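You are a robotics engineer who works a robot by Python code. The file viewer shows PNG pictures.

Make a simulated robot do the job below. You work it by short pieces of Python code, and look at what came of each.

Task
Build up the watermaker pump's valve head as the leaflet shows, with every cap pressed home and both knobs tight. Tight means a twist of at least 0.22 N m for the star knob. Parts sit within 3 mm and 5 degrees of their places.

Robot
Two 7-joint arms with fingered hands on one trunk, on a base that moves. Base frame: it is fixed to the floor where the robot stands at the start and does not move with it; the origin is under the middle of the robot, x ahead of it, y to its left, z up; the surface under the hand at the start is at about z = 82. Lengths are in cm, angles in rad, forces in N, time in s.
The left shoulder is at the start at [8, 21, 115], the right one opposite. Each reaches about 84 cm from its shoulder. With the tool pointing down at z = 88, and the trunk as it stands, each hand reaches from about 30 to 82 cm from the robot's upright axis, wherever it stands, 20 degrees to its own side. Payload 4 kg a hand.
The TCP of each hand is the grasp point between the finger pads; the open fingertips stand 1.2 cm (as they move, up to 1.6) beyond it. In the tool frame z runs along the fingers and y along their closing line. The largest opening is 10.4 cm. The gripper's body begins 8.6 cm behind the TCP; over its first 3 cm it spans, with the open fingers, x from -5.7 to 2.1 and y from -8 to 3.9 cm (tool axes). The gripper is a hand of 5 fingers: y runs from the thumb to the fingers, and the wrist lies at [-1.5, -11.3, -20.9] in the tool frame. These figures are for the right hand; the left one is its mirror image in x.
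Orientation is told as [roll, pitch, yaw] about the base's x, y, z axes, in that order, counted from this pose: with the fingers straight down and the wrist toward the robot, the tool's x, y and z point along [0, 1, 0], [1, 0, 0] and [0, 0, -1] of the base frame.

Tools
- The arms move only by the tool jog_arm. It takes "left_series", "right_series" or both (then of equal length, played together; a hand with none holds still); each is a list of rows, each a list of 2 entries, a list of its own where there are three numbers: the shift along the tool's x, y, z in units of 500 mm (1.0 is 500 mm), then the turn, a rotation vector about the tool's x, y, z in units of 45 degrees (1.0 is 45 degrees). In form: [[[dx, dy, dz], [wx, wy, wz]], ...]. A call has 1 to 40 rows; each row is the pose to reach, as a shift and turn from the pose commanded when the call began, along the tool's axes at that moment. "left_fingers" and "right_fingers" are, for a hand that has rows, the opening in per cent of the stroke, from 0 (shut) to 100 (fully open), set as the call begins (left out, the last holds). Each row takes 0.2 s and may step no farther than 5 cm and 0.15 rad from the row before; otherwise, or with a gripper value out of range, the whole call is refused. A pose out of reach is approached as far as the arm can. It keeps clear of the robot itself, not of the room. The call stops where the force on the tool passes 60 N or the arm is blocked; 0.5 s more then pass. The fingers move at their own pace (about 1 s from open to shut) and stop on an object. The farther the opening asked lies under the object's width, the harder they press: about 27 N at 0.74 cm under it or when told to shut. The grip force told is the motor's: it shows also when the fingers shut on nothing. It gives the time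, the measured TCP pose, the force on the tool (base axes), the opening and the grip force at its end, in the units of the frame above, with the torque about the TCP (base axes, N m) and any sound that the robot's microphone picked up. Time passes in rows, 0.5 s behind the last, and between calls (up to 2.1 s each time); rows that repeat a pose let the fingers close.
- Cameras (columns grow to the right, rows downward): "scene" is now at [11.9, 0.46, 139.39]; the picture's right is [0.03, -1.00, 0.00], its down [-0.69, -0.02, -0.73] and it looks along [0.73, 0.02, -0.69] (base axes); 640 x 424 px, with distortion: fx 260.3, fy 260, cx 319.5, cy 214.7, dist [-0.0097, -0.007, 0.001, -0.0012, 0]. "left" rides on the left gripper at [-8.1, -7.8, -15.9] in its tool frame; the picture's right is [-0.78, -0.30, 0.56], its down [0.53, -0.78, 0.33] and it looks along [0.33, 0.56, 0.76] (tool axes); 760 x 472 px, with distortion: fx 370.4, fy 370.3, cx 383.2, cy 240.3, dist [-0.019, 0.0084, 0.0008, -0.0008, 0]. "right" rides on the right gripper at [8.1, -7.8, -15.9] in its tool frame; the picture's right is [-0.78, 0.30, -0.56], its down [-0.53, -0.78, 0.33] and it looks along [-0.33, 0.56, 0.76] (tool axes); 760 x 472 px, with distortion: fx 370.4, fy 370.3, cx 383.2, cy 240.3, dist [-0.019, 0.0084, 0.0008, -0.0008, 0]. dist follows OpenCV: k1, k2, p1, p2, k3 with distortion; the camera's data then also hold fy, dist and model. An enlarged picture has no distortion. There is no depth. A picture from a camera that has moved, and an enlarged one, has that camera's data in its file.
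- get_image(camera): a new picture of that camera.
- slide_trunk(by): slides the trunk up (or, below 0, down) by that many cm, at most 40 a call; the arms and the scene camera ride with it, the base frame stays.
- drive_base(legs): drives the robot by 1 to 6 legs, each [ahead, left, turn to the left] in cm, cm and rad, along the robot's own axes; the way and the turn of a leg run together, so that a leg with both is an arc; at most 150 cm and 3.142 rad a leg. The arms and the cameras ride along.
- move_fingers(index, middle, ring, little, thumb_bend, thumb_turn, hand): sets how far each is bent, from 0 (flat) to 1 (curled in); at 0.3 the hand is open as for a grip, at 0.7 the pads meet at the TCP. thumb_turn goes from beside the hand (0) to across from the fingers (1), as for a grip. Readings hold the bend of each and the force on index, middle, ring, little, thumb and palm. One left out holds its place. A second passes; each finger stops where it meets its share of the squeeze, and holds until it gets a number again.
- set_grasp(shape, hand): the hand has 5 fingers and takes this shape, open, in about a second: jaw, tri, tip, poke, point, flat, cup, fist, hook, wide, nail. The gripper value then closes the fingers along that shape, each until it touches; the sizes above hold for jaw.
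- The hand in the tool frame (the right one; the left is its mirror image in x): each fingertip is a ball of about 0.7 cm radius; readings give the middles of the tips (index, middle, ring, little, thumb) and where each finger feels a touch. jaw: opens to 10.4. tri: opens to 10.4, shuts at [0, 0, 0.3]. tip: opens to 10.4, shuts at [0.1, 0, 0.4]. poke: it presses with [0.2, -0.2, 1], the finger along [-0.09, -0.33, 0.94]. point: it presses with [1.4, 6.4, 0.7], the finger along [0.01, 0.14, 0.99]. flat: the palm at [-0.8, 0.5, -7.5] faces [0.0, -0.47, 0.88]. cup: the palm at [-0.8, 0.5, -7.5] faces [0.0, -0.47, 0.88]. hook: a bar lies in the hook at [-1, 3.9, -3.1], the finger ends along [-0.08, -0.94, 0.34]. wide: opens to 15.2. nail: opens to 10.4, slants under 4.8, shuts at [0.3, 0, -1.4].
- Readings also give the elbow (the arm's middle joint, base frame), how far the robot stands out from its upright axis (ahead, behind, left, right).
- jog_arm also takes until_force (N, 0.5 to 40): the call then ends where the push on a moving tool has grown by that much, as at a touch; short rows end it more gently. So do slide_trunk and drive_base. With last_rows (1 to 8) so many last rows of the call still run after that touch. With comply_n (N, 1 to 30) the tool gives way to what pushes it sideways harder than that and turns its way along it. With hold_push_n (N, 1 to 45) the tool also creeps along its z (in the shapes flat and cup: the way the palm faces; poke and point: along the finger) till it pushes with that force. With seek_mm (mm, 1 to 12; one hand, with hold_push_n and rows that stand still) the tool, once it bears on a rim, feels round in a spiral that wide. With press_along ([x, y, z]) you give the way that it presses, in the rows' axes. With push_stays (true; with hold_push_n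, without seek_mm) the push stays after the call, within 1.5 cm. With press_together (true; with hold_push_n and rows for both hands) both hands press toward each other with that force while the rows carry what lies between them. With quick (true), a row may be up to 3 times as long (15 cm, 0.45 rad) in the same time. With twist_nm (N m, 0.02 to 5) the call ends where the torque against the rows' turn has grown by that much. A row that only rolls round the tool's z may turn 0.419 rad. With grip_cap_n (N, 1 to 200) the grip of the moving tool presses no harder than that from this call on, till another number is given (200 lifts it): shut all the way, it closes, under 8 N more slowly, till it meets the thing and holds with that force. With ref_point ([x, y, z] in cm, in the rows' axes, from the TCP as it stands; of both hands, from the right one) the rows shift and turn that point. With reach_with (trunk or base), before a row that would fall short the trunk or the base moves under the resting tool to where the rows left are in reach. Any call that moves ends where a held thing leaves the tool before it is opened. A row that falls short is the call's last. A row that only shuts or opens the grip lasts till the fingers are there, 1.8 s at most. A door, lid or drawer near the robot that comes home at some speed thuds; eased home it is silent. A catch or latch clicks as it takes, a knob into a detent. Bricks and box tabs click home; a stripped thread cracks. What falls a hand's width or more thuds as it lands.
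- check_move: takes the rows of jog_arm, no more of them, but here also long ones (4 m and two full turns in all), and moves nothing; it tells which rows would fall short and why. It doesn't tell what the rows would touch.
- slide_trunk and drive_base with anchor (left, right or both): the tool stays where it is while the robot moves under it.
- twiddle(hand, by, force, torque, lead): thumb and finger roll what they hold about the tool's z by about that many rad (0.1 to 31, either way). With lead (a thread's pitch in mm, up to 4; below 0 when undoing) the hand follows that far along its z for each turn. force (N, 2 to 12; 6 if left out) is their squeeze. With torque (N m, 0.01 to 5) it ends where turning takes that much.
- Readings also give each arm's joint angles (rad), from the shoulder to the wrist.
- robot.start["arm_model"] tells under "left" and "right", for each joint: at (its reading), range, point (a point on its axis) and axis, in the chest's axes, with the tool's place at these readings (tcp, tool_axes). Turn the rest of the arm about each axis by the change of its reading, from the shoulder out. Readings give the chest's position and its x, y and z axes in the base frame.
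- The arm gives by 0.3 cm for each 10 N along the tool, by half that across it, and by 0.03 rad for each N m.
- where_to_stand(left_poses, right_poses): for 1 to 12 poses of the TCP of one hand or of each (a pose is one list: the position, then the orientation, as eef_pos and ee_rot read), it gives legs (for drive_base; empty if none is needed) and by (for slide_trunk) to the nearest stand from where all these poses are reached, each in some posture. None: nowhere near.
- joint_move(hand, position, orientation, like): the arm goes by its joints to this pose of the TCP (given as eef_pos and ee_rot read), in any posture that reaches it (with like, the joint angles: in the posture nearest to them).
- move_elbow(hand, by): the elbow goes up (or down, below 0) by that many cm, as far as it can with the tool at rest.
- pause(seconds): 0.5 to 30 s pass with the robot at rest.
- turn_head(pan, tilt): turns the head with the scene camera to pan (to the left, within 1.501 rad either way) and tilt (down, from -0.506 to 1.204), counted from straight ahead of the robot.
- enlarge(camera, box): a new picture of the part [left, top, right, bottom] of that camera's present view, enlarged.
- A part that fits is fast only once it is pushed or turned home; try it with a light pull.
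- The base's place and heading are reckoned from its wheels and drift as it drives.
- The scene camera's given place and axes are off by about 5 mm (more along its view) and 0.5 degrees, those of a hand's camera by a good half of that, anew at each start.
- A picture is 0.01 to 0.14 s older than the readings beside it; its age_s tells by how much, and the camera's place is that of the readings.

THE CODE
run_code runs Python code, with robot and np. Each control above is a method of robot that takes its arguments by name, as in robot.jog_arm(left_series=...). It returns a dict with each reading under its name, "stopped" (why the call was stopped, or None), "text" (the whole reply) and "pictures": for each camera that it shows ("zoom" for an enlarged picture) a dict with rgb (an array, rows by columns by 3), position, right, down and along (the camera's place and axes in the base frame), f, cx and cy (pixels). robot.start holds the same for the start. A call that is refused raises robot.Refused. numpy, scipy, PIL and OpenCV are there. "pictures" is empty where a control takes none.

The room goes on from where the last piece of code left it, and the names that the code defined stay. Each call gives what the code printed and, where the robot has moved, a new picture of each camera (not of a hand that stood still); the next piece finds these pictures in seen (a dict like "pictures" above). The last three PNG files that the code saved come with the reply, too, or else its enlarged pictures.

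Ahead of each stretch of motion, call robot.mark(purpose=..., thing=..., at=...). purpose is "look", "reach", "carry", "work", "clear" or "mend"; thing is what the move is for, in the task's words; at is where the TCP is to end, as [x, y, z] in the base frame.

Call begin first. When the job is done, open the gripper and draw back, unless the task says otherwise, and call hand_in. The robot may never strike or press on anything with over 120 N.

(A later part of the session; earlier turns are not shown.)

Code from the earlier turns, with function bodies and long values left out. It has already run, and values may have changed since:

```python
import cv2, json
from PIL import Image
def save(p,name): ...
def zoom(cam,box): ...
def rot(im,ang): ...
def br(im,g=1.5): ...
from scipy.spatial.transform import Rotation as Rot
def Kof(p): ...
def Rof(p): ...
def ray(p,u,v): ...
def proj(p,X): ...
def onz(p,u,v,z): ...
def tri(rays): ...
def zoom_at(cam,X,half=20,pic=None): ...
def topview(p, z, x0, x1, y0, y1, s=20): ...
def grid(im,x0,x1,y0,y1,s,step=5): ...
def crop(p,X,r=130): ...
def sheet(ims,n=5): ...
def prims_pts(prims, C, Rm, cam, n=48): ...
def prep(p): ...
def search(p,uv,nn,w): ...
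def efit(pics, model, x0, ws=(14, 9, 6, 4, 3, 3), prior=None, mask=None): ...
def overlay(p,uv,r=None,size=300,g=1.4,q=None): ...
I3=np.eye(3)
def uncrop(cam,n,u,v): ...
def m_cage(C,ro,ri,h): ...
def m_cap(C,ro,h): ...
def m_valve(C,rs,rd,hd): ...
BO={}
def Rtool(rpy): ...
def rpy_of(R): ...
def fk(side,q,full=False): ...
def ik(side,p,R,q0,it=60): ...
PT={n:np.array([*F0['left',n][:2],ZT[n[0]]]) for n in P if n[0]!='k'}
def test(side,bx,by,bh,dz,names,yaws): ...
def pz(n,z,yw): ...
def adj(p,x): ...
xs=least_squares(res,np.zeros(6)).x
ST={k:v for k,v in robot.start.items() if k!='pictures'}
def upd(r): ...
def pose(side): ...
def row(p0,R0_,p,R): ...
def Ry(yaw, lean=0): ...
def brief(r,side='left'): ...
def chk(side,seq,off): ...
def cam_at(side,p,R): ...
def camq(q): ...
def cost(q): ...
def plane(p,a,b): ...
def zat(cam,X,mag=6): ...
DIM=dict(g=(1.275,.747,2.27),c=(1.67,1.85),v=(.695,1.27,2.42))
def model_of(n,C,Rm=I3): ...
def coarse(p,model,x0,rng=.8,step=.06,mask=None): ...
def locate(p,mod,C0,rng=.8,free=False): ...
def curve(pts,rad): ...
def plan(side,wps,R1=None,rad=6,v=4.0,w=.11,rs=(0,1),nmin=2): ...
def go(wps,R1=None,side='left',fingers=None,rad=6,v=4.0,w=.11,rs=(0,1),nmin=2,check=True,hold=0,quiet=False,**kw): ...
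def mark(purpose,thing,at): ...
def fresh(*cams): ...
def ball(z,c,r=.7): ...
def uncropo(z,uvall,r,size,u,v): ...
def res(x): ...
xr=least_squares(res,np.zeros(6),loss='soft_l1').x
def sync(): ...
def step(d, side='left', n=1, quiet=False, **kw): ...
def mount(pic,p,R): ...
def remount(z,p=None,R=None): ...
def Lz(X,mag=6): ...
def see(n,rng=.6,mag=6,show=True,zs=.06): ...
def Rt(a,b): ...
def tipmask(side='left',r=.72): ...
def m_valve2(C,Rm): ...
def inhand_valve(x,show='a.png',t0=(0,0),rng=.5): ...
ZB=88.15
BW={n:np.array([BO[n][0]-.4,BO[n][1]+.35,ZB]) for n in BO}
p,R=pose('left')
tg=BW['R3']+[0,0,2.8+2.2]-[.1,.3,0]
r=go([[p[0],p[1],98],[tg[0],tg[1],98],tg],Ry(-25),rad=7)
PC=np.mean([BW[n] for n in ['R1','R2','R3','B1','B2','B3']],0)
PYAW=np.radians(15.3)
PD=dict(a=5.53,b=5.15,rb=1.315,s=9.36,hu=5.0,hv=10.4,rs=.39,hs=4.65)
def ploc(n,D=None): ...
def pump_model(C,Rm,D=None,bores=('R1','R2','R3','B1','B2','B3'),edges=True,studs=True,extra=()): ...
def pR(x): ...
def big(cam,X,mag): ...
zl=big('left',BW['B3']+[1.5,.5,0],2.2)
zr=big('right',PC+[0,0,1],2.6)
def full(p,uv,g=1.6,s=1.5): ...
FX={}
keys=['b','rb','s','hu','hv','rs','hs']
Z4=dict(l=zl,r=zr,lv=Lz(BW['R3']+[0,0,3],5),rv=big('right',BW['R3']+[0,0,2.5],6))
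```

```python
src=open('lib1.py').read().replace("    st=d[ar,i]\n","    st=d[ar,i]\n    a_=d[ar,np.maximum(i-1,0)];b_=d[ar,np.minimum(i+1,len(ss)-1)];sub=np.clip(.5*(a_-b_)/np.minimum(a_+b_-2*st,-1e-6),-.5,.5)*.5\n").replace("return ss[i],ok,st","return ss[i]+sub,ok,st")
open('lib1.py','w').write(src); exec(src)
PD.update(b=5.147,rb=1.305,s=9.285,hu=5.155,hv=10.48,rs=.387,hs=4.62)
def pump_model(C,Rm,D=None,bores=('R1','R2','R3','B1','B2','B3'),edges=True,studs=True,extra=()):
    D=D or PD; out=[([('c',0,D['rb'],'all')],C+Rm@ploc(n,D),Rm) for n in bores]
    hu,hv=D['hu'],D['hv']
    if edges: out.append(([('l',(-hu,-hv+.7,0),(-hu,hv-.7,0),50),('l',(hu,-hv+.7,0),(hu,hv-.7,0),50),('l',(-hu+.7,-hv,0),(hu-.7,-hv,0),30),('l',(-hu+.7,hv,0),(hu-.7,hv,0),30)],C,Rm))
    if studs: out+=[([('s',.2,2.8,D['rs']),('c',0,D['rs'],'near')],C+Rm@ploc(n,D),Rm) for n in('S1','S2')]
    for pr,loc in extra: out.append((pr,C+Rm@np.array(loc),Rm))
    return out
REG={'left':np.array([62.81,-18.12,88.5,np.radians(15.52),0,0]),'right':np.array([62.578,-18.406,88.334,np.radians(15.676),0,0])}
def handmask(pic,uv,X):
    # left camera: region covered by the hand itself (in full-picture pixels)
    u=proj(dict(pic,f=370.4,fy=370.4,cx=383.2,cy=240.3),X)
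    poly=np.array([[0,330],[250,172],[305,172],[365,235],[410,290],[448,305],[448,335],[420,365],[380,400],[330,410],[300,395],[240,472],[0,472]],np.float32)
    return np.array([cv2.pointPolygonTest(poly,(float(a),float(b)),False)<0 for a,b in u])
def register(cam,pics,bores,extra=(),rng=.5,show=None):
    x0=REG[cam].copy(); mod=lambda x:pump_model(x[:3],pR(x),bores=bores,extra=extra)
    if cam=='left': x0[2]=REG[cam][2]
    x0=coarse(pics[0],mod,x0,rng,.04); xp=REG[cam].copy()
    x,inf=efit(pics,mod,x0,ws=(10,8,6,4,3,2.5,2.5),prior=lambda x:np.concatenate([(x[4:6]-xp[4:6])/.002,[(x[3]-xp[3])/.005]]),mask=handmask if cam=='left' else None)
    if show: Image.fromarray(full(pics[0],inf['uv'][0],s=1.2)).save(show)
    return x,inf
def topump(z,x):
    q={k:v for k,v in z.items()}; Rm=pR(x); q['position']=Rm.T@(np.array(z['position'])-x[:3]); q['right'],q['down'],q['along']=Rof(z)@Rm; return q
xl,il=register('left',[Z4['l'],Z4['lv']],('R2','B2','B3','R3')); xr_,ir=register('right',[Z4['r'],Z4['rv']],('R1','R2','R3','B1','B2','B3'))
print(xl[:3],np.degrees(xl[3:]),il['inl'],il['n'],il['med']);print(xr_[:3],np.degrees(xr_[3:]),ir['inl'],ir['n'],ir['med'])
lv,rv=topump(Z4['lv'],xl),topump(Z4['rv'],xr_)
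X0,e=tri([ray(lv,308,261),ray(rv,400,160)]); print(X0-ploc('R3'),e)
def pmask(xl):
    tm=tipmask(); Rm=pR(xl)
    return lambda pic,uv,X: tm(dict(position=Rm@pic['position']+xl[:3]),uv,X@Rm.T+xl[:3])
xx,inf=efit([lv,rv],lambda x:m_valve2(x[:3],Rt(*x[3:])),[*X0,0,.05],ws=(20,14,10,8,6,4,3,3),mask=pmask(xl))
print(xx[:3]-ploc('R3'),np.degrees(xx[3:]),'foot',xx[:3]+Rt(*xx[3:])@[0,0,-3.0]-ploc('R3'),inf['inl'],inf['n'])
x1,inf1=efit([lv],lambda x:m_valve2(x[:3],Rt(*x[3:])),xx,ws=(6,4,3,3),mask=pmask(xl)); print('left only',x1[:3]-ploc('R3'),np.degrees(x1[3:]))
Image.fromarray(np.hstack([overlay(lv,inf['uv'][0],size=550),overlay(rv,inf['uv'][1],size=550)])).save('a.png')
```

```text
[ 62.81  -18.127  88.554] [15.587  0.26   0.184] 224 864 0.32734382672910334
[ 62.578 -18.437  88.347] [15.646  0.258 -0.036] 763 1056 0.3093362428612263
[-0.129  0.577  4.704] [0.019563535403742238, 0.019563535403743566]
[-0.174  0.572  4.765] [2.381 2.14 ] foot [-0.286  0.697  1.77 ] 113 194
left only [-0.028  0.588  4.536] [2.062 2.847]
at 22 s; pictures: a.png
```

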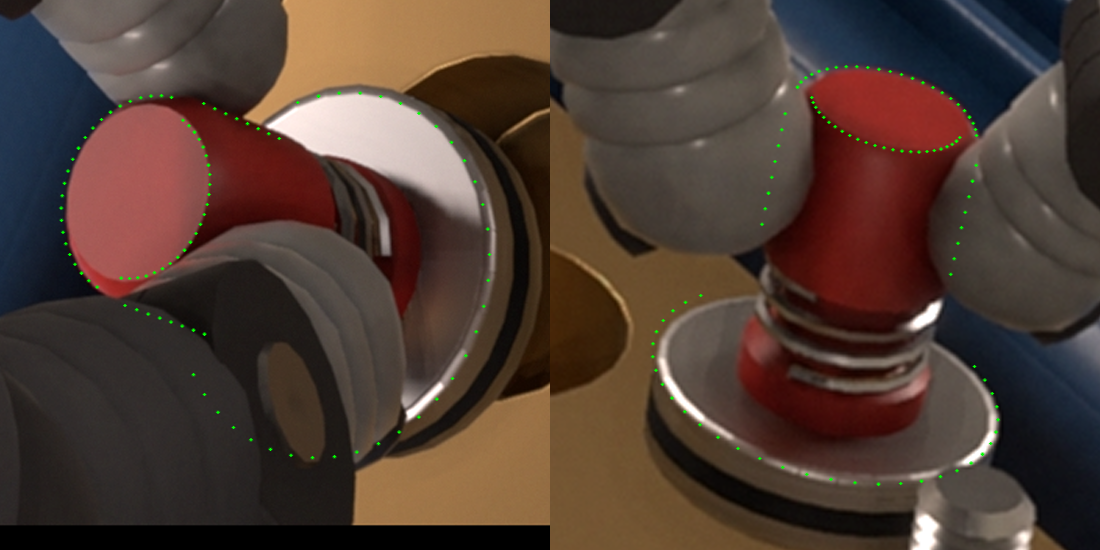

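```python
VD=dict(rt=.55,rs=.685,hc=1.38,rd=1.25,hd=2.44,h1=2.62,h2=2.83,rk=1.26,h3=3.0)
def m_valve3(C,Rm,D=None):
    D=D or VD
    return [([('c',0,D['rt'],'all'),('s',-1.2,-.25,D['rs']),('c',-D['hc'],D['rs']-.03,(-1,1)),('c',-D['hd'],D['rd'],(1.3,2.3)),('c',-D['hd'],D['rd'],(-2.3,-1.3)),('c',-D['h1'],D['rk'],(-1.3,1.3)),('c',-D['h2'],D['rk'],(-1.3,1.3))],C,Rm)]
ks=['rt','rs','hc','rd','hd','h1','h2','rk']; d0=np.array([VD[k] for k in ks])
x2,inf=efit([lv,rv],lambda x:m_valve3(x[:3],Rt(*x[3:5]),dict(zip(ks,x[5:]))),[*xx,*d0],ws=(8,6,5,4,3,3),mask=pmask(xl),prior=lambda x:(x[5:]-d0)/.03)
print(x2[:3]-ploc('R3'),np.degrees(x2[3:5]),dict(zip(ks,x2[5:].round(3).tolist())),'foot',x2[:3]+Rt(*x2[3:5])@[0,0,-3.0]-ploc('R3'),inf['inl'],inf['n'])
p,R=pose('left'); print('tool',R.T@(pR(xl)@x2[:3]+xl[:3]-p))
Image.fromarray(np.hstack([overlay(lv,inf['uv'][0],size=650),overlay(rv,inf['uv'][1],size=650,g=2)])).save('a.png')
```

```text
[-0.158  0.567  4.771] [0.68  3.464] {'rt': 0.575, 'rs': 0.686, 'hc': 1.495, 'rd': 1.212, 'hd': 2.334, 'h1': 2.637, 'h2': 2.854, 'rk': 1.294} foot [-0.339  0.603  1.776] 190 262
tool [ 0.27  -0.132 -0.464]
at 22 s; pictures: a.png
```

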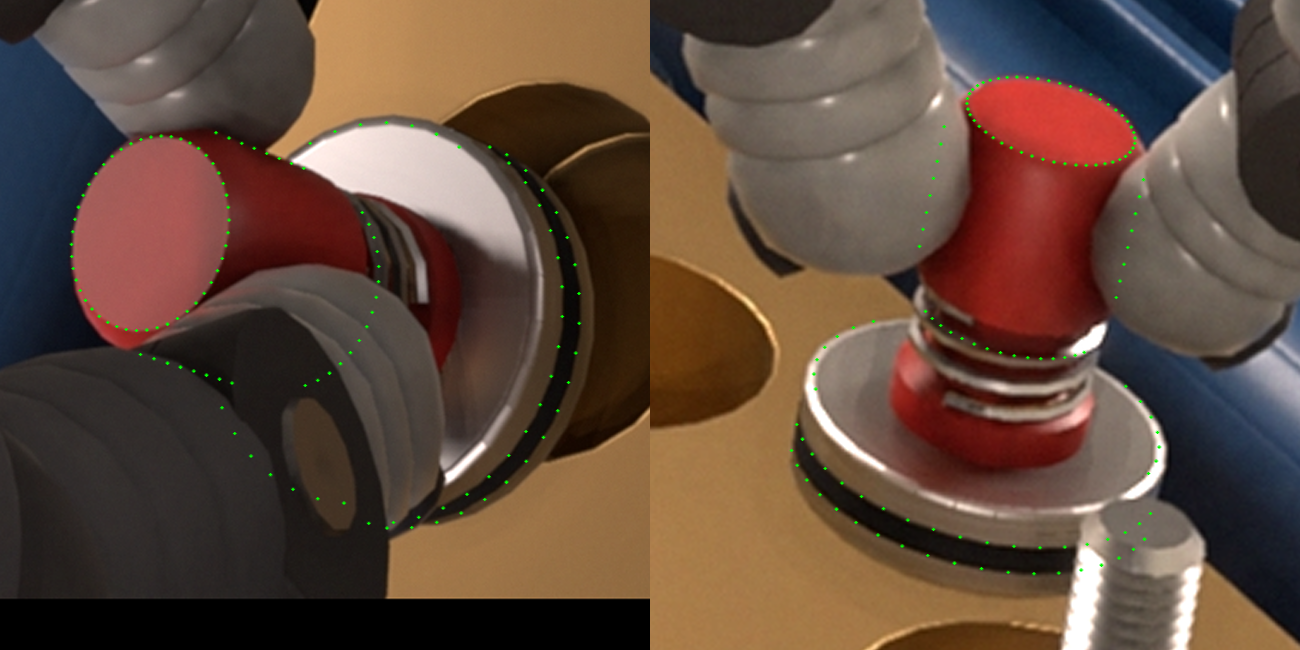

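```python
k=1.013
for kk in PD: PD[kk]*=k
VD.update(rt=.575,rs=.695,hc=1.42,rd=1.24,hd=2.39,h1=2.69,h2=2.91,rk=1.29,h3=3.08)
def m_valve3(C,Rm,D=None):
    D=D or VD
    return [([('c',0,D['rt'],'all'),('s',-1.2,-.25,D['rs']),('c',-D['hd'],D['rd'],(1.3,2.3)),('c',-D['hd'],D['rd'],(-2.3,-1.3)),('c',-D['h1'],D['rk'],(-1.3,1.3)),('c',-D['h2'],D['rk'],(-1.3,1.3))],C,Rm)]
for c,z,x in (('left',Z4['l'],xl),('right',Z4['r'],xr_)):
    o=np.array(z['position']); REG[c]=x.copy(); REG[c][:3]=o+(x[:3]-o)*k
print(REG)
def tipmask(side='left'):
    p,R=pose(side); T=np.array(ST[side+'_fingertips']); segs=[]
    for i,sg,r in ((0,1,.68),(1,1,.68),(4,-1,.8)):
        if T[i,2]>-2:
            for k in np.linspace(0,2.5,6): segs.append((p+R@(T[i]+k*np.array([0,.55*sg,-.83])),r+.08*k))
    def m(pic,uv,X):
        o=pic['position']; d=X-o; L=np.linalg.norm(d,axis=1); d=d/L[:,None]; ok=np.ones(len(X),bool)
        for c,r in segs:
            t=(c-o)@d.T; dist=np.linalg.norm(c-o-d*t[:,None],axis=1); ok&=~((dist<r)&(t<L+.3))
        return ok
    return m
OPEN=['R1','R2','R3','B1','B2','B3']; EXTRA=[]
def views(bore,h,mag=5):
    fresh('left','right'); p,R=pose('left'); W=lambda loc:REG['left'][:3]+pR(REG['left'])@np.array(loc,float)
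    c=W(ploc(bore)+[0,0,h]); cen=W(ploc(bore)*[0,.75,0]+[-1,0,0])
    l,lv=Lz(cen,2.0),Lz(c,mag)
    Wr=lambda loc:REG['right'][:3]+pR(REG['right'])@np.array(loc,float)
    r,rv=big('right',Wr([0,0,1]),2.6),big('right',Wr(ploc(bore)+[0,0,h]),6)
    xl,il=register('left',[l,lv],OPEN,EXTRA); xr_,ir=register('right',[r,rv],OPEN,EXTRA,rng=.4)
    print('reg',xl[:3],il['inl'],'%.2f'%il['med'],'|',xr_[:3],ir['inl'],'%.2f'%ir['med'])
    V=dict(xl=xl,xr=xr_,l=topump(l,xl),lv=topump(lv,xl),r=topump(r,xr_),rv=topump(rv,xr_),il=il,ir=ir); REG['right']=xr_
    return V
def fitpart(V,mod,bore,tool0,t0=(0,0),H=3.08,show='a.png',rng=.5):
    xl=V['xl']; p,R=pose('left'); X0=pR(xl).T@(p+R@np.array(tool0)-xl[:3])
    a=coarse(V['lv'],lambda x:mod(x,Rt(*t0)),X0,rng,.03); b=coarse(V['rv'],lambda x:mod(x,Rt(*t0)),a,rng+.2,.04)
    X1,e=tri([(V['lv']['position'],(a-V['lv']['position'])/np.linalg.norm(a-V['lv']['position'])),(V['rv']['position'],(b-V['rv']['position'])/np.linalg.norm(b-V['rv']['position']))])
    if e[0]>.12 or np.linalg.norm(X1-a)>.6: print('views disagree',a,b,e); X1=a
    x,inf=efit([V['lv'],V['rv']],lambda x:mod(x[:3],Rt(*x[3:])),[*X1,*t0],ws=(12,10,8,6,4,3,3),mask=pmask(xl))
    foot=x[:3]+Rt(*x[3:])@[0,0,-H]-ploc(bore); tool=R.T@(pR(xl)@x[:3]+xl[:3]-p)
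    print('top',x[:3]-ploc(bore),'foot',foot,'tilt',np.degrees(x[3:]),inf['inl'],'/',inf['n'],'tool',tool)
    if show: Image.fromarray(np.hstack([overlay(V['lv'],inf['uv'][0],size=500,r=220),overlay(V['rv'],inf['uv'][1],size=500,g=1.9,r=135)])).save(show)
    return x,tool
def aim(V,x,bore,hfoot,H=3.08,level=1.0,off=(0,0)):
    xl=V['xl']; Rm=pR(xl); p,R=pose('left'); dR=Rt(*(-level*x[3:5])); foot=x[:3]+Rt(*x[3:5])@[0,0,-H]
    pp=Rm.T@(p-xl[:3]); pn=ploc(bore)+[*off,hfoot]+dR@(pp-foot)
    return Rm@pn+xl[:3],Rm@dR@Rm.T@R
V=views('R3',3); x,tool=fitpart(V,m_valve3,'R3',[.3,-.1,-.25],(.01,.06))
pn,Rn=aim(V,x,'R3',.4); print(pn-pose('left')[0])
r=go([pn],Rn,v=.6,nmin=4)
V=views('R3',2); x,tool=fitpart(V,m_valve3,'R3',tool)
```

```text
{'left': array([ 62.893, -18.016,  88.289,   0.272,   0.005,   0.003]), 'right': array([ 62.749, -17.906,  87.994,   0.273,   0.005,  -0.001])}
reg [ 62.896 -18.015  88.285] 248 0.29 | [ 62.754 -17.89   87.986] 761 0.29
top [-0.171  0.572  4.844] foot [-0.361  0.602  1.77 ] tilt [0.566 3.545] 163 / 232 tool [ 0.369 -0.04  -0.265]
[ 0.33  -0.497 -1.377]
t 23.2 stopped None | eef_pos [66.85, -23.1, 91.52] ee_rot [0.03, -0.052, -0.437] wrist_force [-0.4, -0.3, -0.5] wrist_torque [0.01, -0.02, -0.01] width 0.86 grasp_force 3.8 finger forces [2.6, 0.0, 0.1, 0.1, 2.6, 0.1]
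    left joints allow a turn about the tool's z of: [2.094, -1.396]
reg [ 62.849 -17.933  88.29 ] 224 0.31 | [ 62.761 -17.868  87.977] 753 0.28
top [ 0.02  -0.11   3.546] foot [ 0.024 -0.146  0.466] tilt [-0.668 -0.08 ] 169 / 232 tool [ 0.379 -0.058 -0.271]
at 23 s; pictures: scene, left, a.png
```

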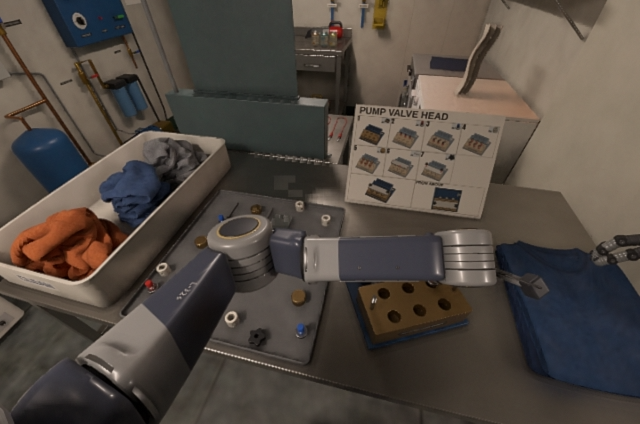

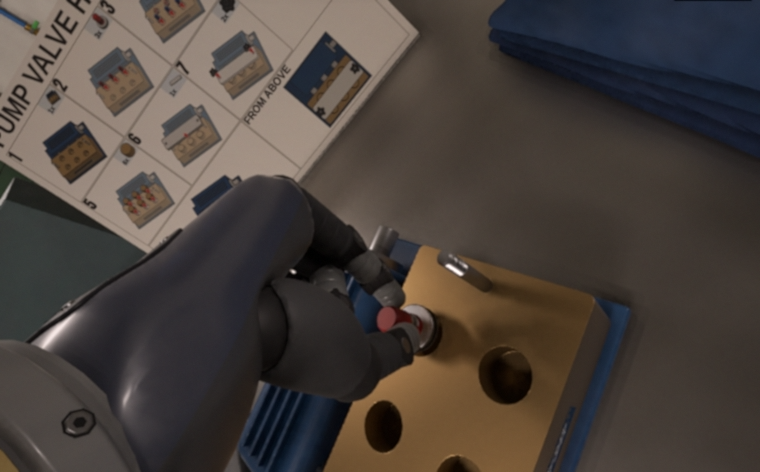

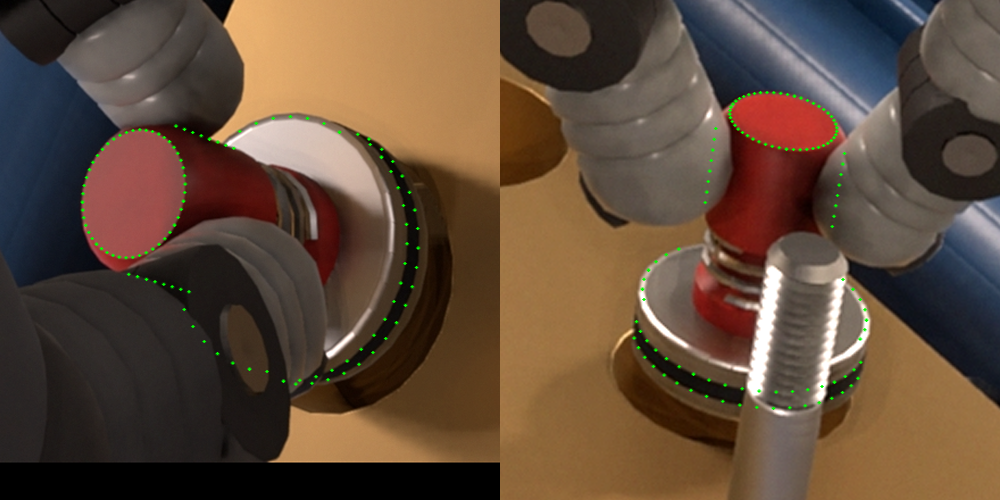

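```python
pn,Rn=aim(V,x,'R3',.17,level=0,off=(0,-.03)); print(pn-pose('left')[0])
r=step(pn-pose('left')[0],n=2)
V=views('R3',2); x,tool=fitpart(V,m_valve3,'R3',tool)
```

```text
[-0.056  0.106 -0.296]
t 24.0 stopped None | eef_pos [66.82, -22.92, 91.34] ee_rot [0.03, -0.052, -0.437] wrist_force [-0.4, -1.0, 0.0] wrist_torque [0.02, 0.05, -0.01] width 0.81 grasp_force 3.3 finger forces [2.4, 0.0, 0.1, 0.0, 2.2, 0.1]
    left joints allow a turn about the tool's z of: [2.094, -1.396]
reg [ 62.888 -17.862  88.367] 217 0.29 | [ 62.764 -17.87   87.979] 736 0.29
top [-0.063  0.012  3.266] foot [-0.065 -0.014  0.186] tilt [-0.493  0.026] 167 / 232 tool [ 0.342 -0.098 -0.253]
at 24 s; pictures: scene, a.png
```

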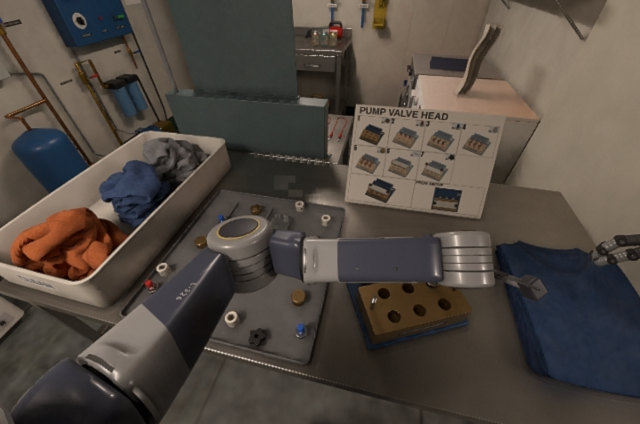

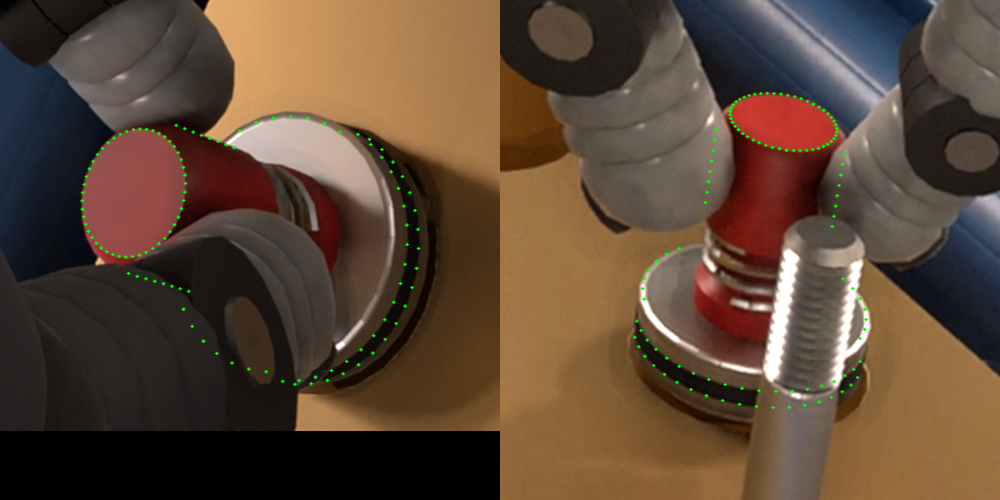

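```python
def insert(V,x,bore,depth,H=3.08,until=2.0,dz=.3,gain=.8):
    p,R=pose('left'); Rm=pR(V['xl']); foot=x[:3]+Rt(*x[3:5])@[0,0,-H]-ploc(bore)
    lat=-gain*np.array([foot[0],foot[1],0]); tot=foot[2]+depth; n=int(np.ceil((tot-.1)/dz))
    zs=[.1]+list(.1+(tot-.1)*np.arange(1,n+1)/n)
    rows=[row(p,R,p+Rm@lat-[0,0,zz],R) for zz in zs]
    r=upd(robot.jog_arm(left_series=rows,until_force=until)); brief(r); print('went',pose('left')[0]-p,'of',tot)
    return r
r=insert(V,x,'R3',1.6)
V=views('R3',1); x,tool=fitpart(V,m_valve3,'R3',tool)
```

```text
t 25.3 stopped stopped in row 4 (left hand): the force on the tool changed by as much as was asked; the commanded pose now lies on the row's line, as far along as the tool got | eef_pos [66.82, -23.03, 91.01] ee_rot [0.03, -0.052, -0.437] wrist_force [-0.3, 0.3, 0.4] wrist_torque [-0.05, -0.03, -0.01] width 0.76 grasp_force 4.2 finger forces [4.1, 0.0, 0.1, 0.0, 4.1, 0.0]
    left joints allow a turn about the tool's z of: [2.094, -1.396] / stopped in row 4 (left hand): the force on the tool changed by as much as was asked; the commanded pose now lies on the row's line, as far along as the tool got
went [ 0.   -0.11 -0.33] of 1.785884819966626
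reg [ 62.871 -17.969  88.408] 225 0.36 | [ 62.754 -17.856  87.982] 754 0.28
top [-0.01   0.017  3.01 ] foot [ 0.066  0.064 -0.068] tilt [ 0.879 -1.421] 153 / 232 tool [ 0.387 -0.072 -0.371]
at 25 s; pictures: scene, left, a.png
```

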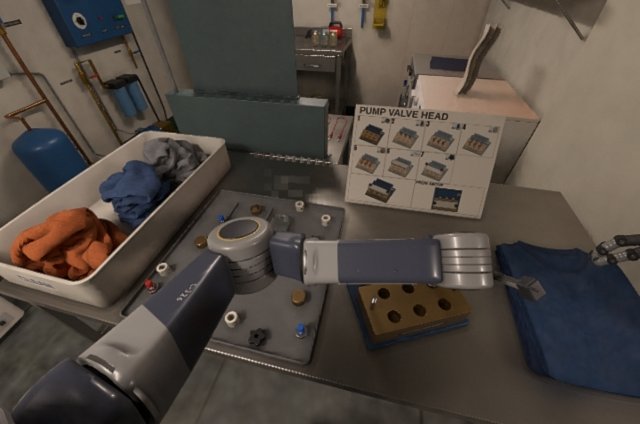

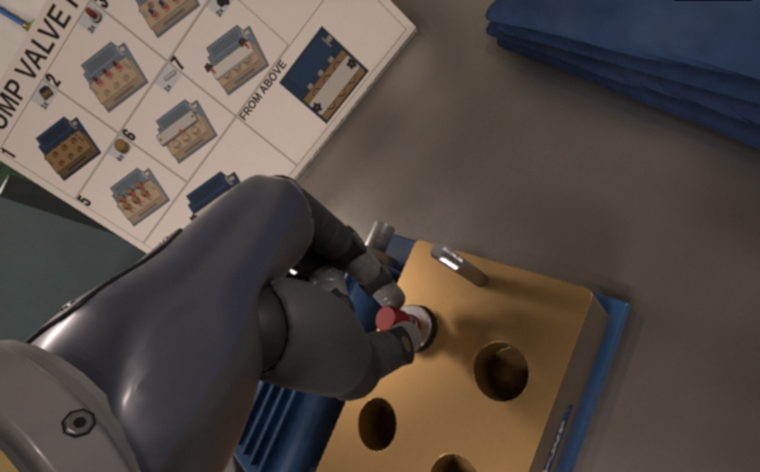

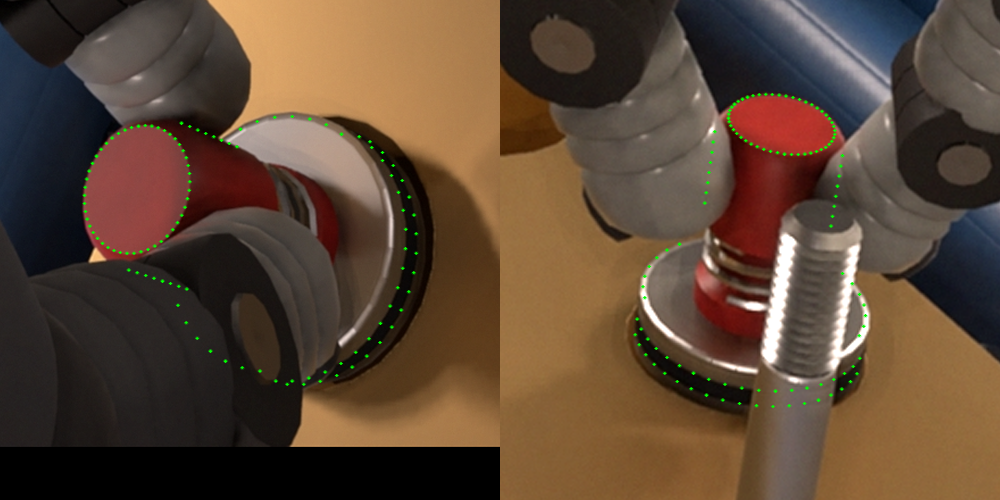

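```python
p,R=pose('left'); Rm=pR(V['xl']); lat=Rm@np.array([-.08,-.07,0])
rows=[row(p,R,p+lat*f-[0,0,zz],R) for f,zz in [(1,0),(1,.03),(1,.15),(1,.35),(1,.6),(1,.9),(1,1.2),(1,1.5)]]
r=upd(robot.jog_arm(left_series=rows,until_force=2.5)); brief(r); print(pose('left')[0]-p)
V=views('R3',1); x,tool=fitpart(V,m_valve3,'R3',tool)
```

```text
t 27.2 stopped None | eef_pos [66.87, -23.16, 89.57] ee_rot [0.03, -0.052, -0.438] wrist_force [0.6, 0.0, 0.9] wrist_torque [0.05, 0.0, 0.01] width 0.53 grasp_force 3.6 finger forces [3.0, 0.0, 0.1, 0.0, 4.0, 0.0]
    left joints allow a turn about the tool's z of: [2.094, -1.396]
[ 0.05 -0.13 -1.44]
reg [ 62.933 -18.028  88.412] 204 0.36 | [ 62.756 -17.877  87.984] 697 0.31
top [-0.028 -0.056  1.518] foot [ 0.027 -0.032 -1.561] tilt [ 0.451 -1.025] 91 / 232 tool [ 0.386 -0.069 -0.321]
at 27 s; pictures: scene, left, a.png
```

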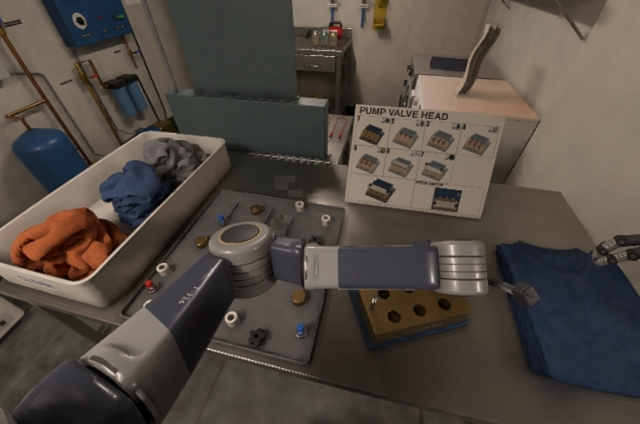

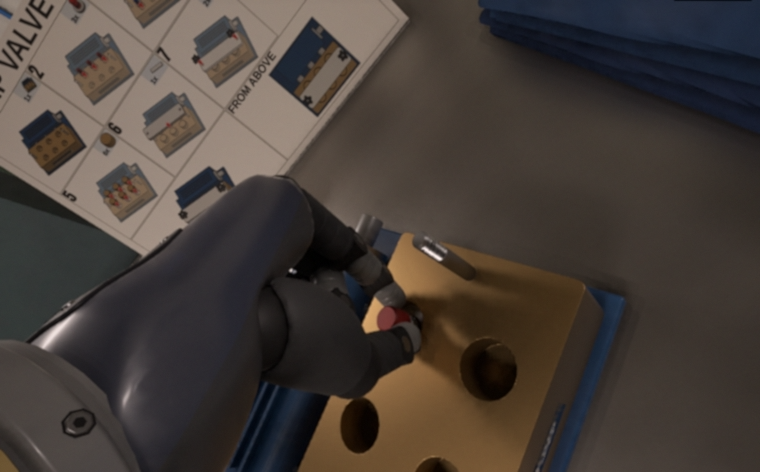

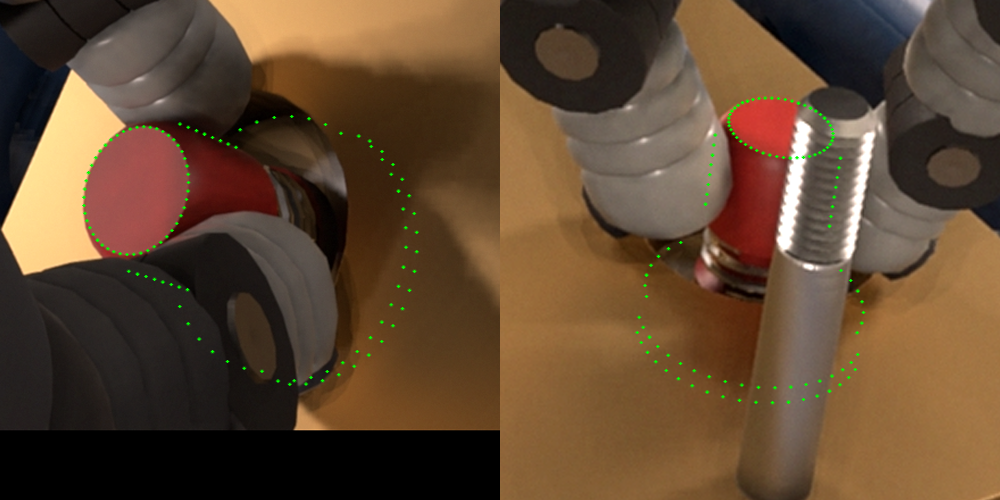

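```python
def model_of(n,C,Rm=I3):
    if n[0]=='g': return [(m_cage(C,*DIM['g'])[0][0],C,Rm)]
    if n[0]=='c': return [(m_cap(C,*DIM['c'])[0][0],C,Rm)]
    return m_valve3(C,Rm)
def leave_to(n,thing_done,thing,yaw,lean=0,fing=32,hover=4.5,ztr=96,fing2=None):
    # open, rise, and flow on to the hover over part n
    p,R=pose('left'); hv=PT[n]+[0,0,hover]
    mark('clear',thing_done,p+[0,0,2.5])
    rows=[row(p,R,p+[0,0,z],R) for z in (0,.15,1.0,2.5)]
    r=upd(robot.jog_arm(left_series=rows,left_fingers=float(fing)))
    mark('reach',thing,PT[n]); p,R=pose('left')
    return go([[p[0],p[1],max(ztr,p[2]+1)],[hv[0],hv[1],max(ztr,hv[2]+1)],hv],Ry(yaw,lean),rad=8,fingers=fing2,rs=(.08,.95))
r=leave_to('r2','red valve','red valve',-25,fing2=38)
fresh('left','right'); x,inf,z=see('r2')
zr=big('right',REG['right'][:3]+pR(REG['right'])@ploc('R3'),6); Image.fromarray(br(zr['rgb'],1.8)).save('b.png')
```

```text
t 31.9 stopped None | eef_pos [74.92, 1.27, 90.35] ee_rot [0.001, 0.004, -0.439] wrist_force [0.9, -0.2, 0.1] wrist_torque [0.04, -0.04, -0.03] width 3.95 grasp_force 0.0 finger forces [0.0, 0.0, 0.0, 0.1, 0.0, 0.1]
    left joints allow a turn about the tool's z of: [2.443, -2.618]
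r2 at [74.918  1.425 85.62 ] d [0.034 0.027 0.   ] free z 86.03 82 / 116 tool [ 0.135 -0.048  4.73 ]
at 32 s; pictures: scene, left, a.png, b.png
```

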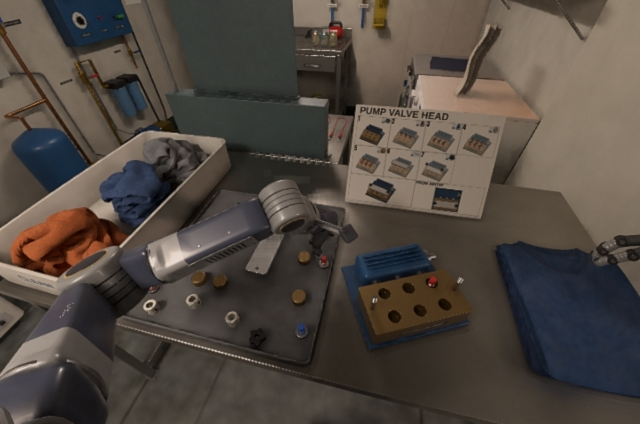

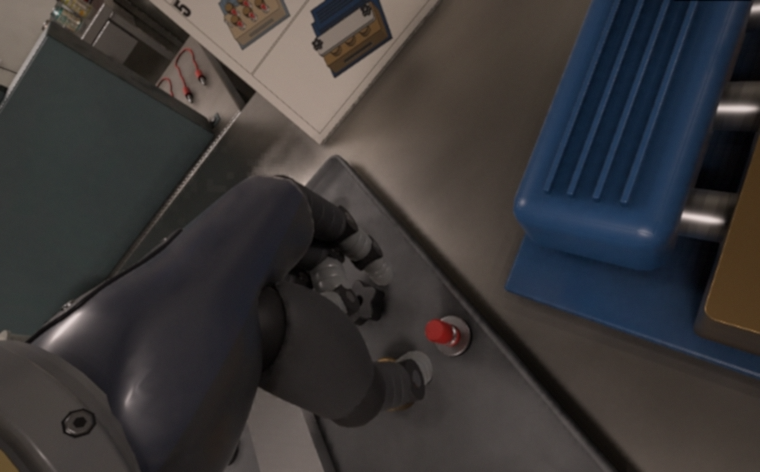

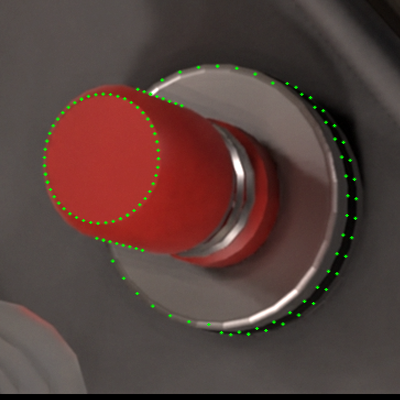

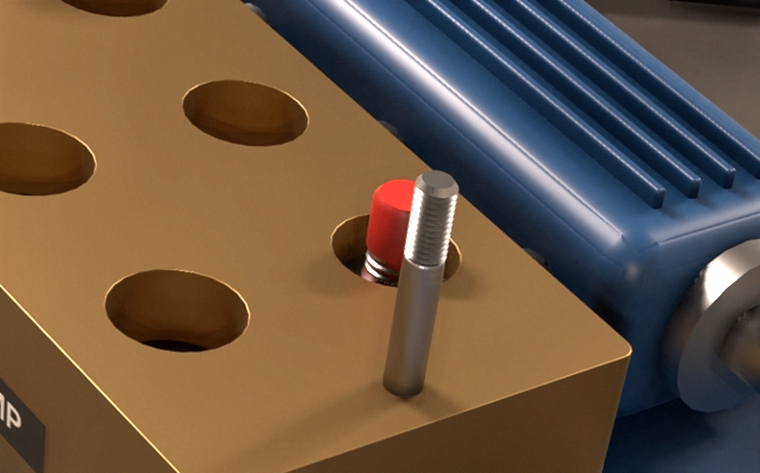

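```python
def m_valve4(C,Rm,D=None):
    D=D or VD
    return [([('c',-.06,D['rs']-.04,'far'),('c',0,D['rt'],(-1.2,1.2)),('s',-1.2,-.25,D['rs']),('c',-D['hd'],D['rd'],(1.3,2.3)),('c',-D['hd'],D['rd'],(-2.3,-1.3)),('c',-D['h1'],D['rk'],(-1.3,1.3)),('c',-D['h2'],D['rk'],(-1.3,1.3))],C,Rm)]
def model_of(n,C,Rm=I3):
    if n[0]=='g': return [(m_cage(C,*DIM['g'])[0][0],C,Rm)]
    if n[0]=='c': return [(m_cap(C,*DIM['c'])[0][0],C,Rm)]
    return m_valve4(C,Rm)
def see(n,rng=.6,mag=6,show=True):
    fresh('left'); z=Lz(PT[n]-[0,0,1],mag)
    x,inf=locate(z,lambda x:model_of(n,x),PT[n],rng); x3,inf3=efit([z],lambda x:model_of(n,x),x,ws=(8,6,4,3,3),mask=tipmask())
    p,R=pose('left'); xm=(.6*x+.4*x3) if abs(x3[2]-x[2])<.3 else x
    print(n,'at',xm,'d',xm-PT[n],'free z %.2f'%x3[2],inf3['inl'],'/',inf3['n'],'tool',R.T@(xm-p))
    if show: Image.fromarray(overlay(z,inf3['uv'][0],size=400)).save('a.png')
    return xm,inf3,z
def down_on(n,tool_top,fing,tol=.16,mag=6):
    x,inf,z=see(n,mag=mag,show=False); p,R=pose('left')
    go([x-R@np.array(tool_top)],fingers=fing,v=1.8,quiet=True)
    x,inf,z=see(n,.4,mag=mag); p,R=pose('left'); e=R.T@(x-p)-tool_top; print('left over',e); return x,e
x,e=down_on('r2',np.array([.05,-.05,-.2]),29)
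```

```text
r2 at [74.894  1.416 85.683] d [0.009 0.018 0.063] free z 85.78 90 / 110 tool [ 0.117 -0.067  4.668]
r2 at [74.792  1.438 85.663] d [-0.092  0.04   0.043] free z 85.73 79 / 110 tool [-0.028  0.014 -0.223]
left over [-0.078  0.064 -0.023]
at 33 s; pictures: scene, left, a.png
```

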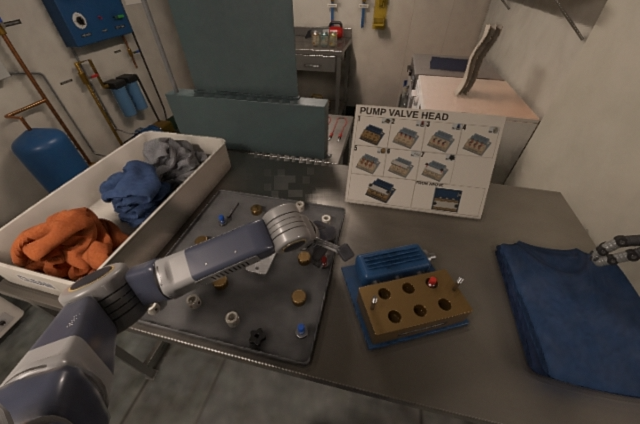

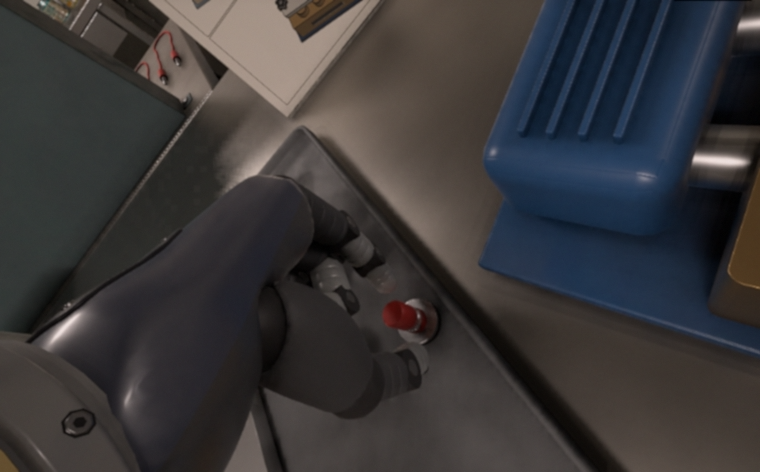

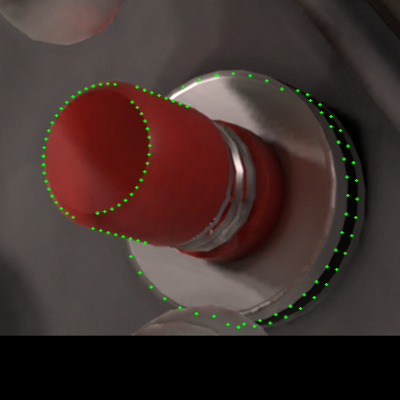

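```python
def close(cap,hold=0):
    r=step([0,0,0],fingers=0,grip_cap_n=cap,hold=hold); print([r['left_fingertips'][i] for i in (0,1,4)]); return r
def inhand(mod,x,t0=(0,0),rng=.5,mag=5,show='a.png'):
    fresh('left'); z=Lz(x-[0,0,1],mag)
    x0=coarse(z,lambda x:mod(x,Rt(*t0)),x,rng,.03)
    xx,inf=efit([z],lambda x:mod(x[:3],Rt(*x[3:])),[*x0,*t0],ws=(16,12,8,6,4,3),mask=tipmask())
    p,R=pose('left'); tool=R.T@(xx[:3]-p); print('top',xx[:3],'tilt',np.degrees(xx[3:]),inf['inl'],inf['n'],'tool',tool)
    if show: Image.fromarray(overlay(z,inf['uv'][0],size=500,r=230)).save(show)
    return xx,tool
r=close(6); xx,tool=inhand(m_valve4,x)
```

```text
t 34.4 stopped None | eef_pos [74.8, 1.48, 85.45] ee_rot [0.003, 0.004, -0.439] wrist_force [0.3, 0.9, 0.6] wrist_torque [0.03, -0.02, -0.03] width 1.26 grasp_force 6.4 finger forces [4.9, 0.0, 0.0, 0.1, 5.0, 0.0]
    left joints allow a turn about the tool's z of: [2.618, -2.793]
[[-0.08, 1.33, 0.41], [0.87, -0.35, -4.88], [0.03, -1.06, 0.21]]
top [75.229  1.514 85.385] tilt [2.06  1.791] 51 110 tool [0.213 0.374 0.064]
at 34 s; pictures: scene, left, a.png
```

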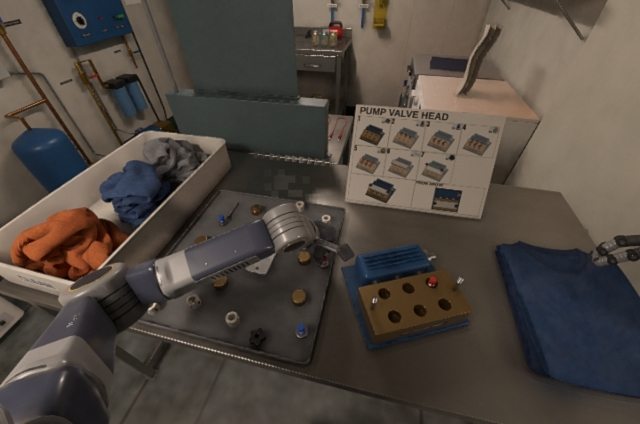

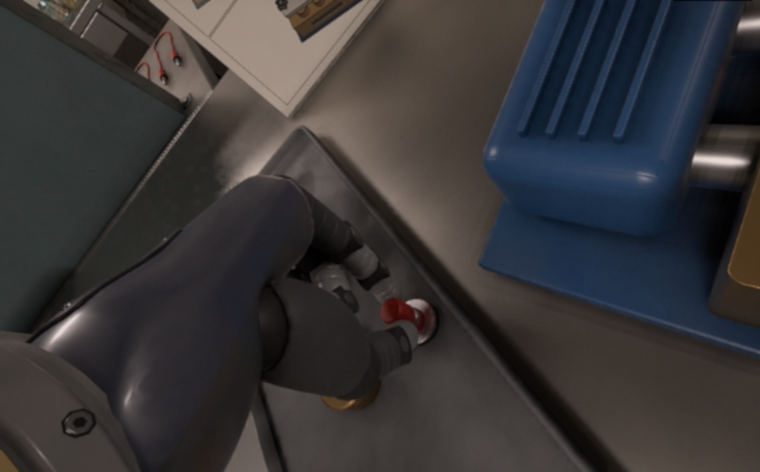

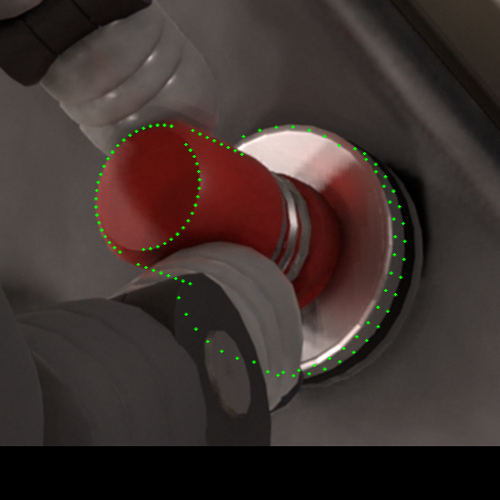

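```python
def W(loc): return REG['left'][:3]+pR(REG['left'])@np.array(loc,float)
REG['left']=np.array([62.88,-17.97,88.33,.272,.003,.002])
def carry_to(bore,thing,tool,H,yaw,hfoot=1.3,lean=0,ztr=97.5):
    p,R=pose('left'); R1=Ry(yaw,lean); tg=W(ploc(bore)+[0,0,hfoot+H])-R1@np.array(tool)
    mark('carry',thing,tg-[0,0,hfoot+1.4])
    return go([[p[0],p[1],ztr],[tg[0],tg[1],ztr],tg],R1,rad=7,rs=(.1,.9))
def m_valve5(C,Rm,D=None):
    D=D or VD
    return [([('c',-.06,D['rs']-.04,'far'),('c',0,D['rt'],(-1.2,1.2)),('s',-1.2,-.25,D['rs']),('c',-D['hd'],D['rd'],(1.3,2.3)),('c',-D['hd'],D['rd'],(-2.3,-1.3)),('c',-D['h1'],D['rk'],(-1.3,1.3)),('c',-D['h2'],D['rk'],(-1.3,1.3))],C,Rm)]
tool=np.array([.05,.15,-.22])
r=carry_to('R2','red valve',tool,3.08,-25); print([r['left_fingertips'][i] for i in (0,4)])
V=views('R2',3); x,tool=fitpart(V,m_valve4,'R2',tool)
```

```text
t 37.1 stopped None | eef_pos [65.25, -17.28, 92.54] ee_rot [0.002, -0.005, -0.438] wrist_force [0.3, -0.9, -0.9] wrist_torque [0.0, -0.01, -0.01] width 1.16 grasp_force 5.7 finger forces [5.0, 0.1, 0.1, 0.0, 4.8, 0.0]
    left joints allow a turn about the tool's z of: [2.443, -1.92]
[[-0.08, 1.33, 0.41], [-0.08, -1.08, 0.31]]
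reg [ 62.91  -17.891  88.507] 248 0.25 | [ 62.763 -17.883  87.981] 744 0.28
top [-0.168 -0.159  4.522] foot [-0.226 -0.062  1.444] tilt [1.811 1.086] 143 / 220 tool [-0.078  0.111 -0.483]
at 37 s; pictures: scene, left, a.png
```

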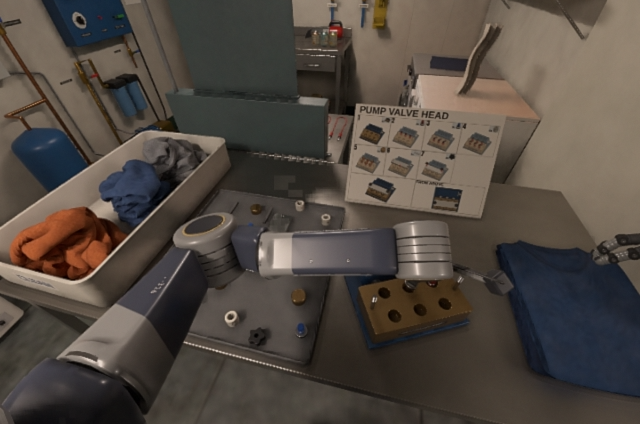

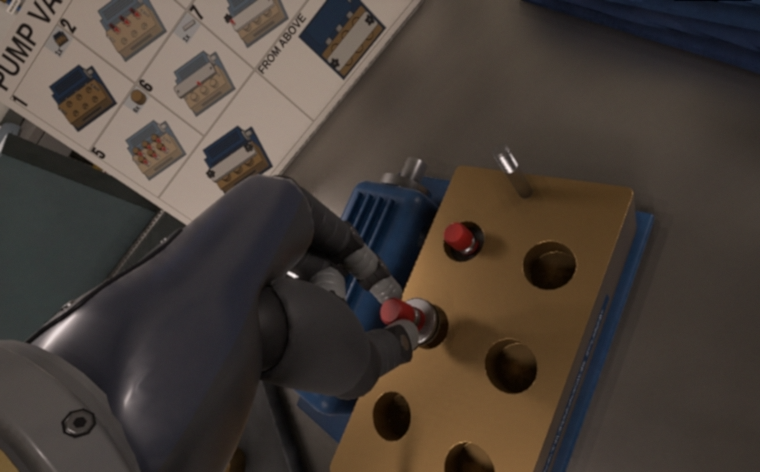

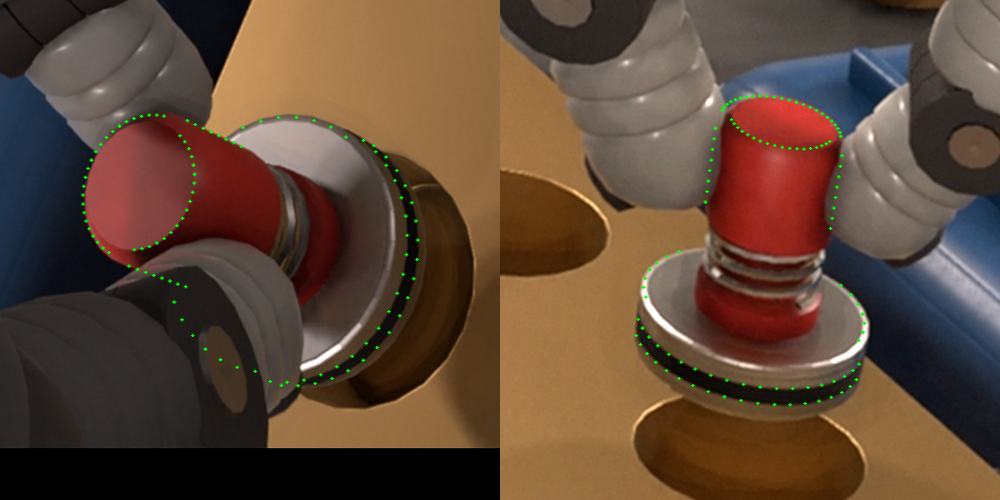

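```python
def to_mouth(V,x,bore,H,hf=.25,gain=.85):
    foot=x[:3]+Rt(*x[3:5])@[0,0,-H]-ploc(bore)
    pn,Rn=aim(V,x,bore,hf,H,off=tuple((1-gain)*np.clip(foot[:2],-.3,.3)))
    return go([pn],Rn,v=.6,nmin=3,quiet=True)
r=to_mouth(V,x,'R2',3.08)
V=views('R2',2); x,tool=fitpart(V,m_valve4,'R2',tool)
r=insert(V,x,'R2',1.4,gain=.6)
V=views('R2',1); x,tool=fitpart(V,m_valve4,'R2',tool,show='b.png')
```

```text
reg [ 62.934 -17.918  88.489] 227 0.24 | [ 62.762 -17.88   87.994] 733 0.26
top [ 0.026 -0.053  3.308] foot [ 0.027 -0.044  0.228] tilt [ 0.168 -0.019] 148 / 220 tool [-0.085  0.104 -0.498]
t 39.9 stopped None | eef_pos [65.36, -17.14, 89.61] ee_rot [-0.008, -0.038, -0.439] wrist_force [-0.6, 0.2, 0.3] wrist_torque [0.01, -0.01, -0.04] width 1.16 grasp_force 6.2 finger forces [4.9, 0.0, 0.0, 0.1, 4.9, 0.1]
    left joints allow a turn about the tool's z of: [2.618, -2.094]
went [-0.09  0.02 -1.68] of 1.6282219516773773
reg [ 62.844 -17.96   88.392] 208 0.26 | [ 62.756 -17.882  87.993] 754 0.27
top [0.065 0.007 1.689] foot [ 0.022 -0.031 -1.39 ] tilt [-0.706  0.795] 86 / 220 tool [-0.07   0.115 -0.462]
at 40 s; pictures: scene, left, a.png, b.png
```

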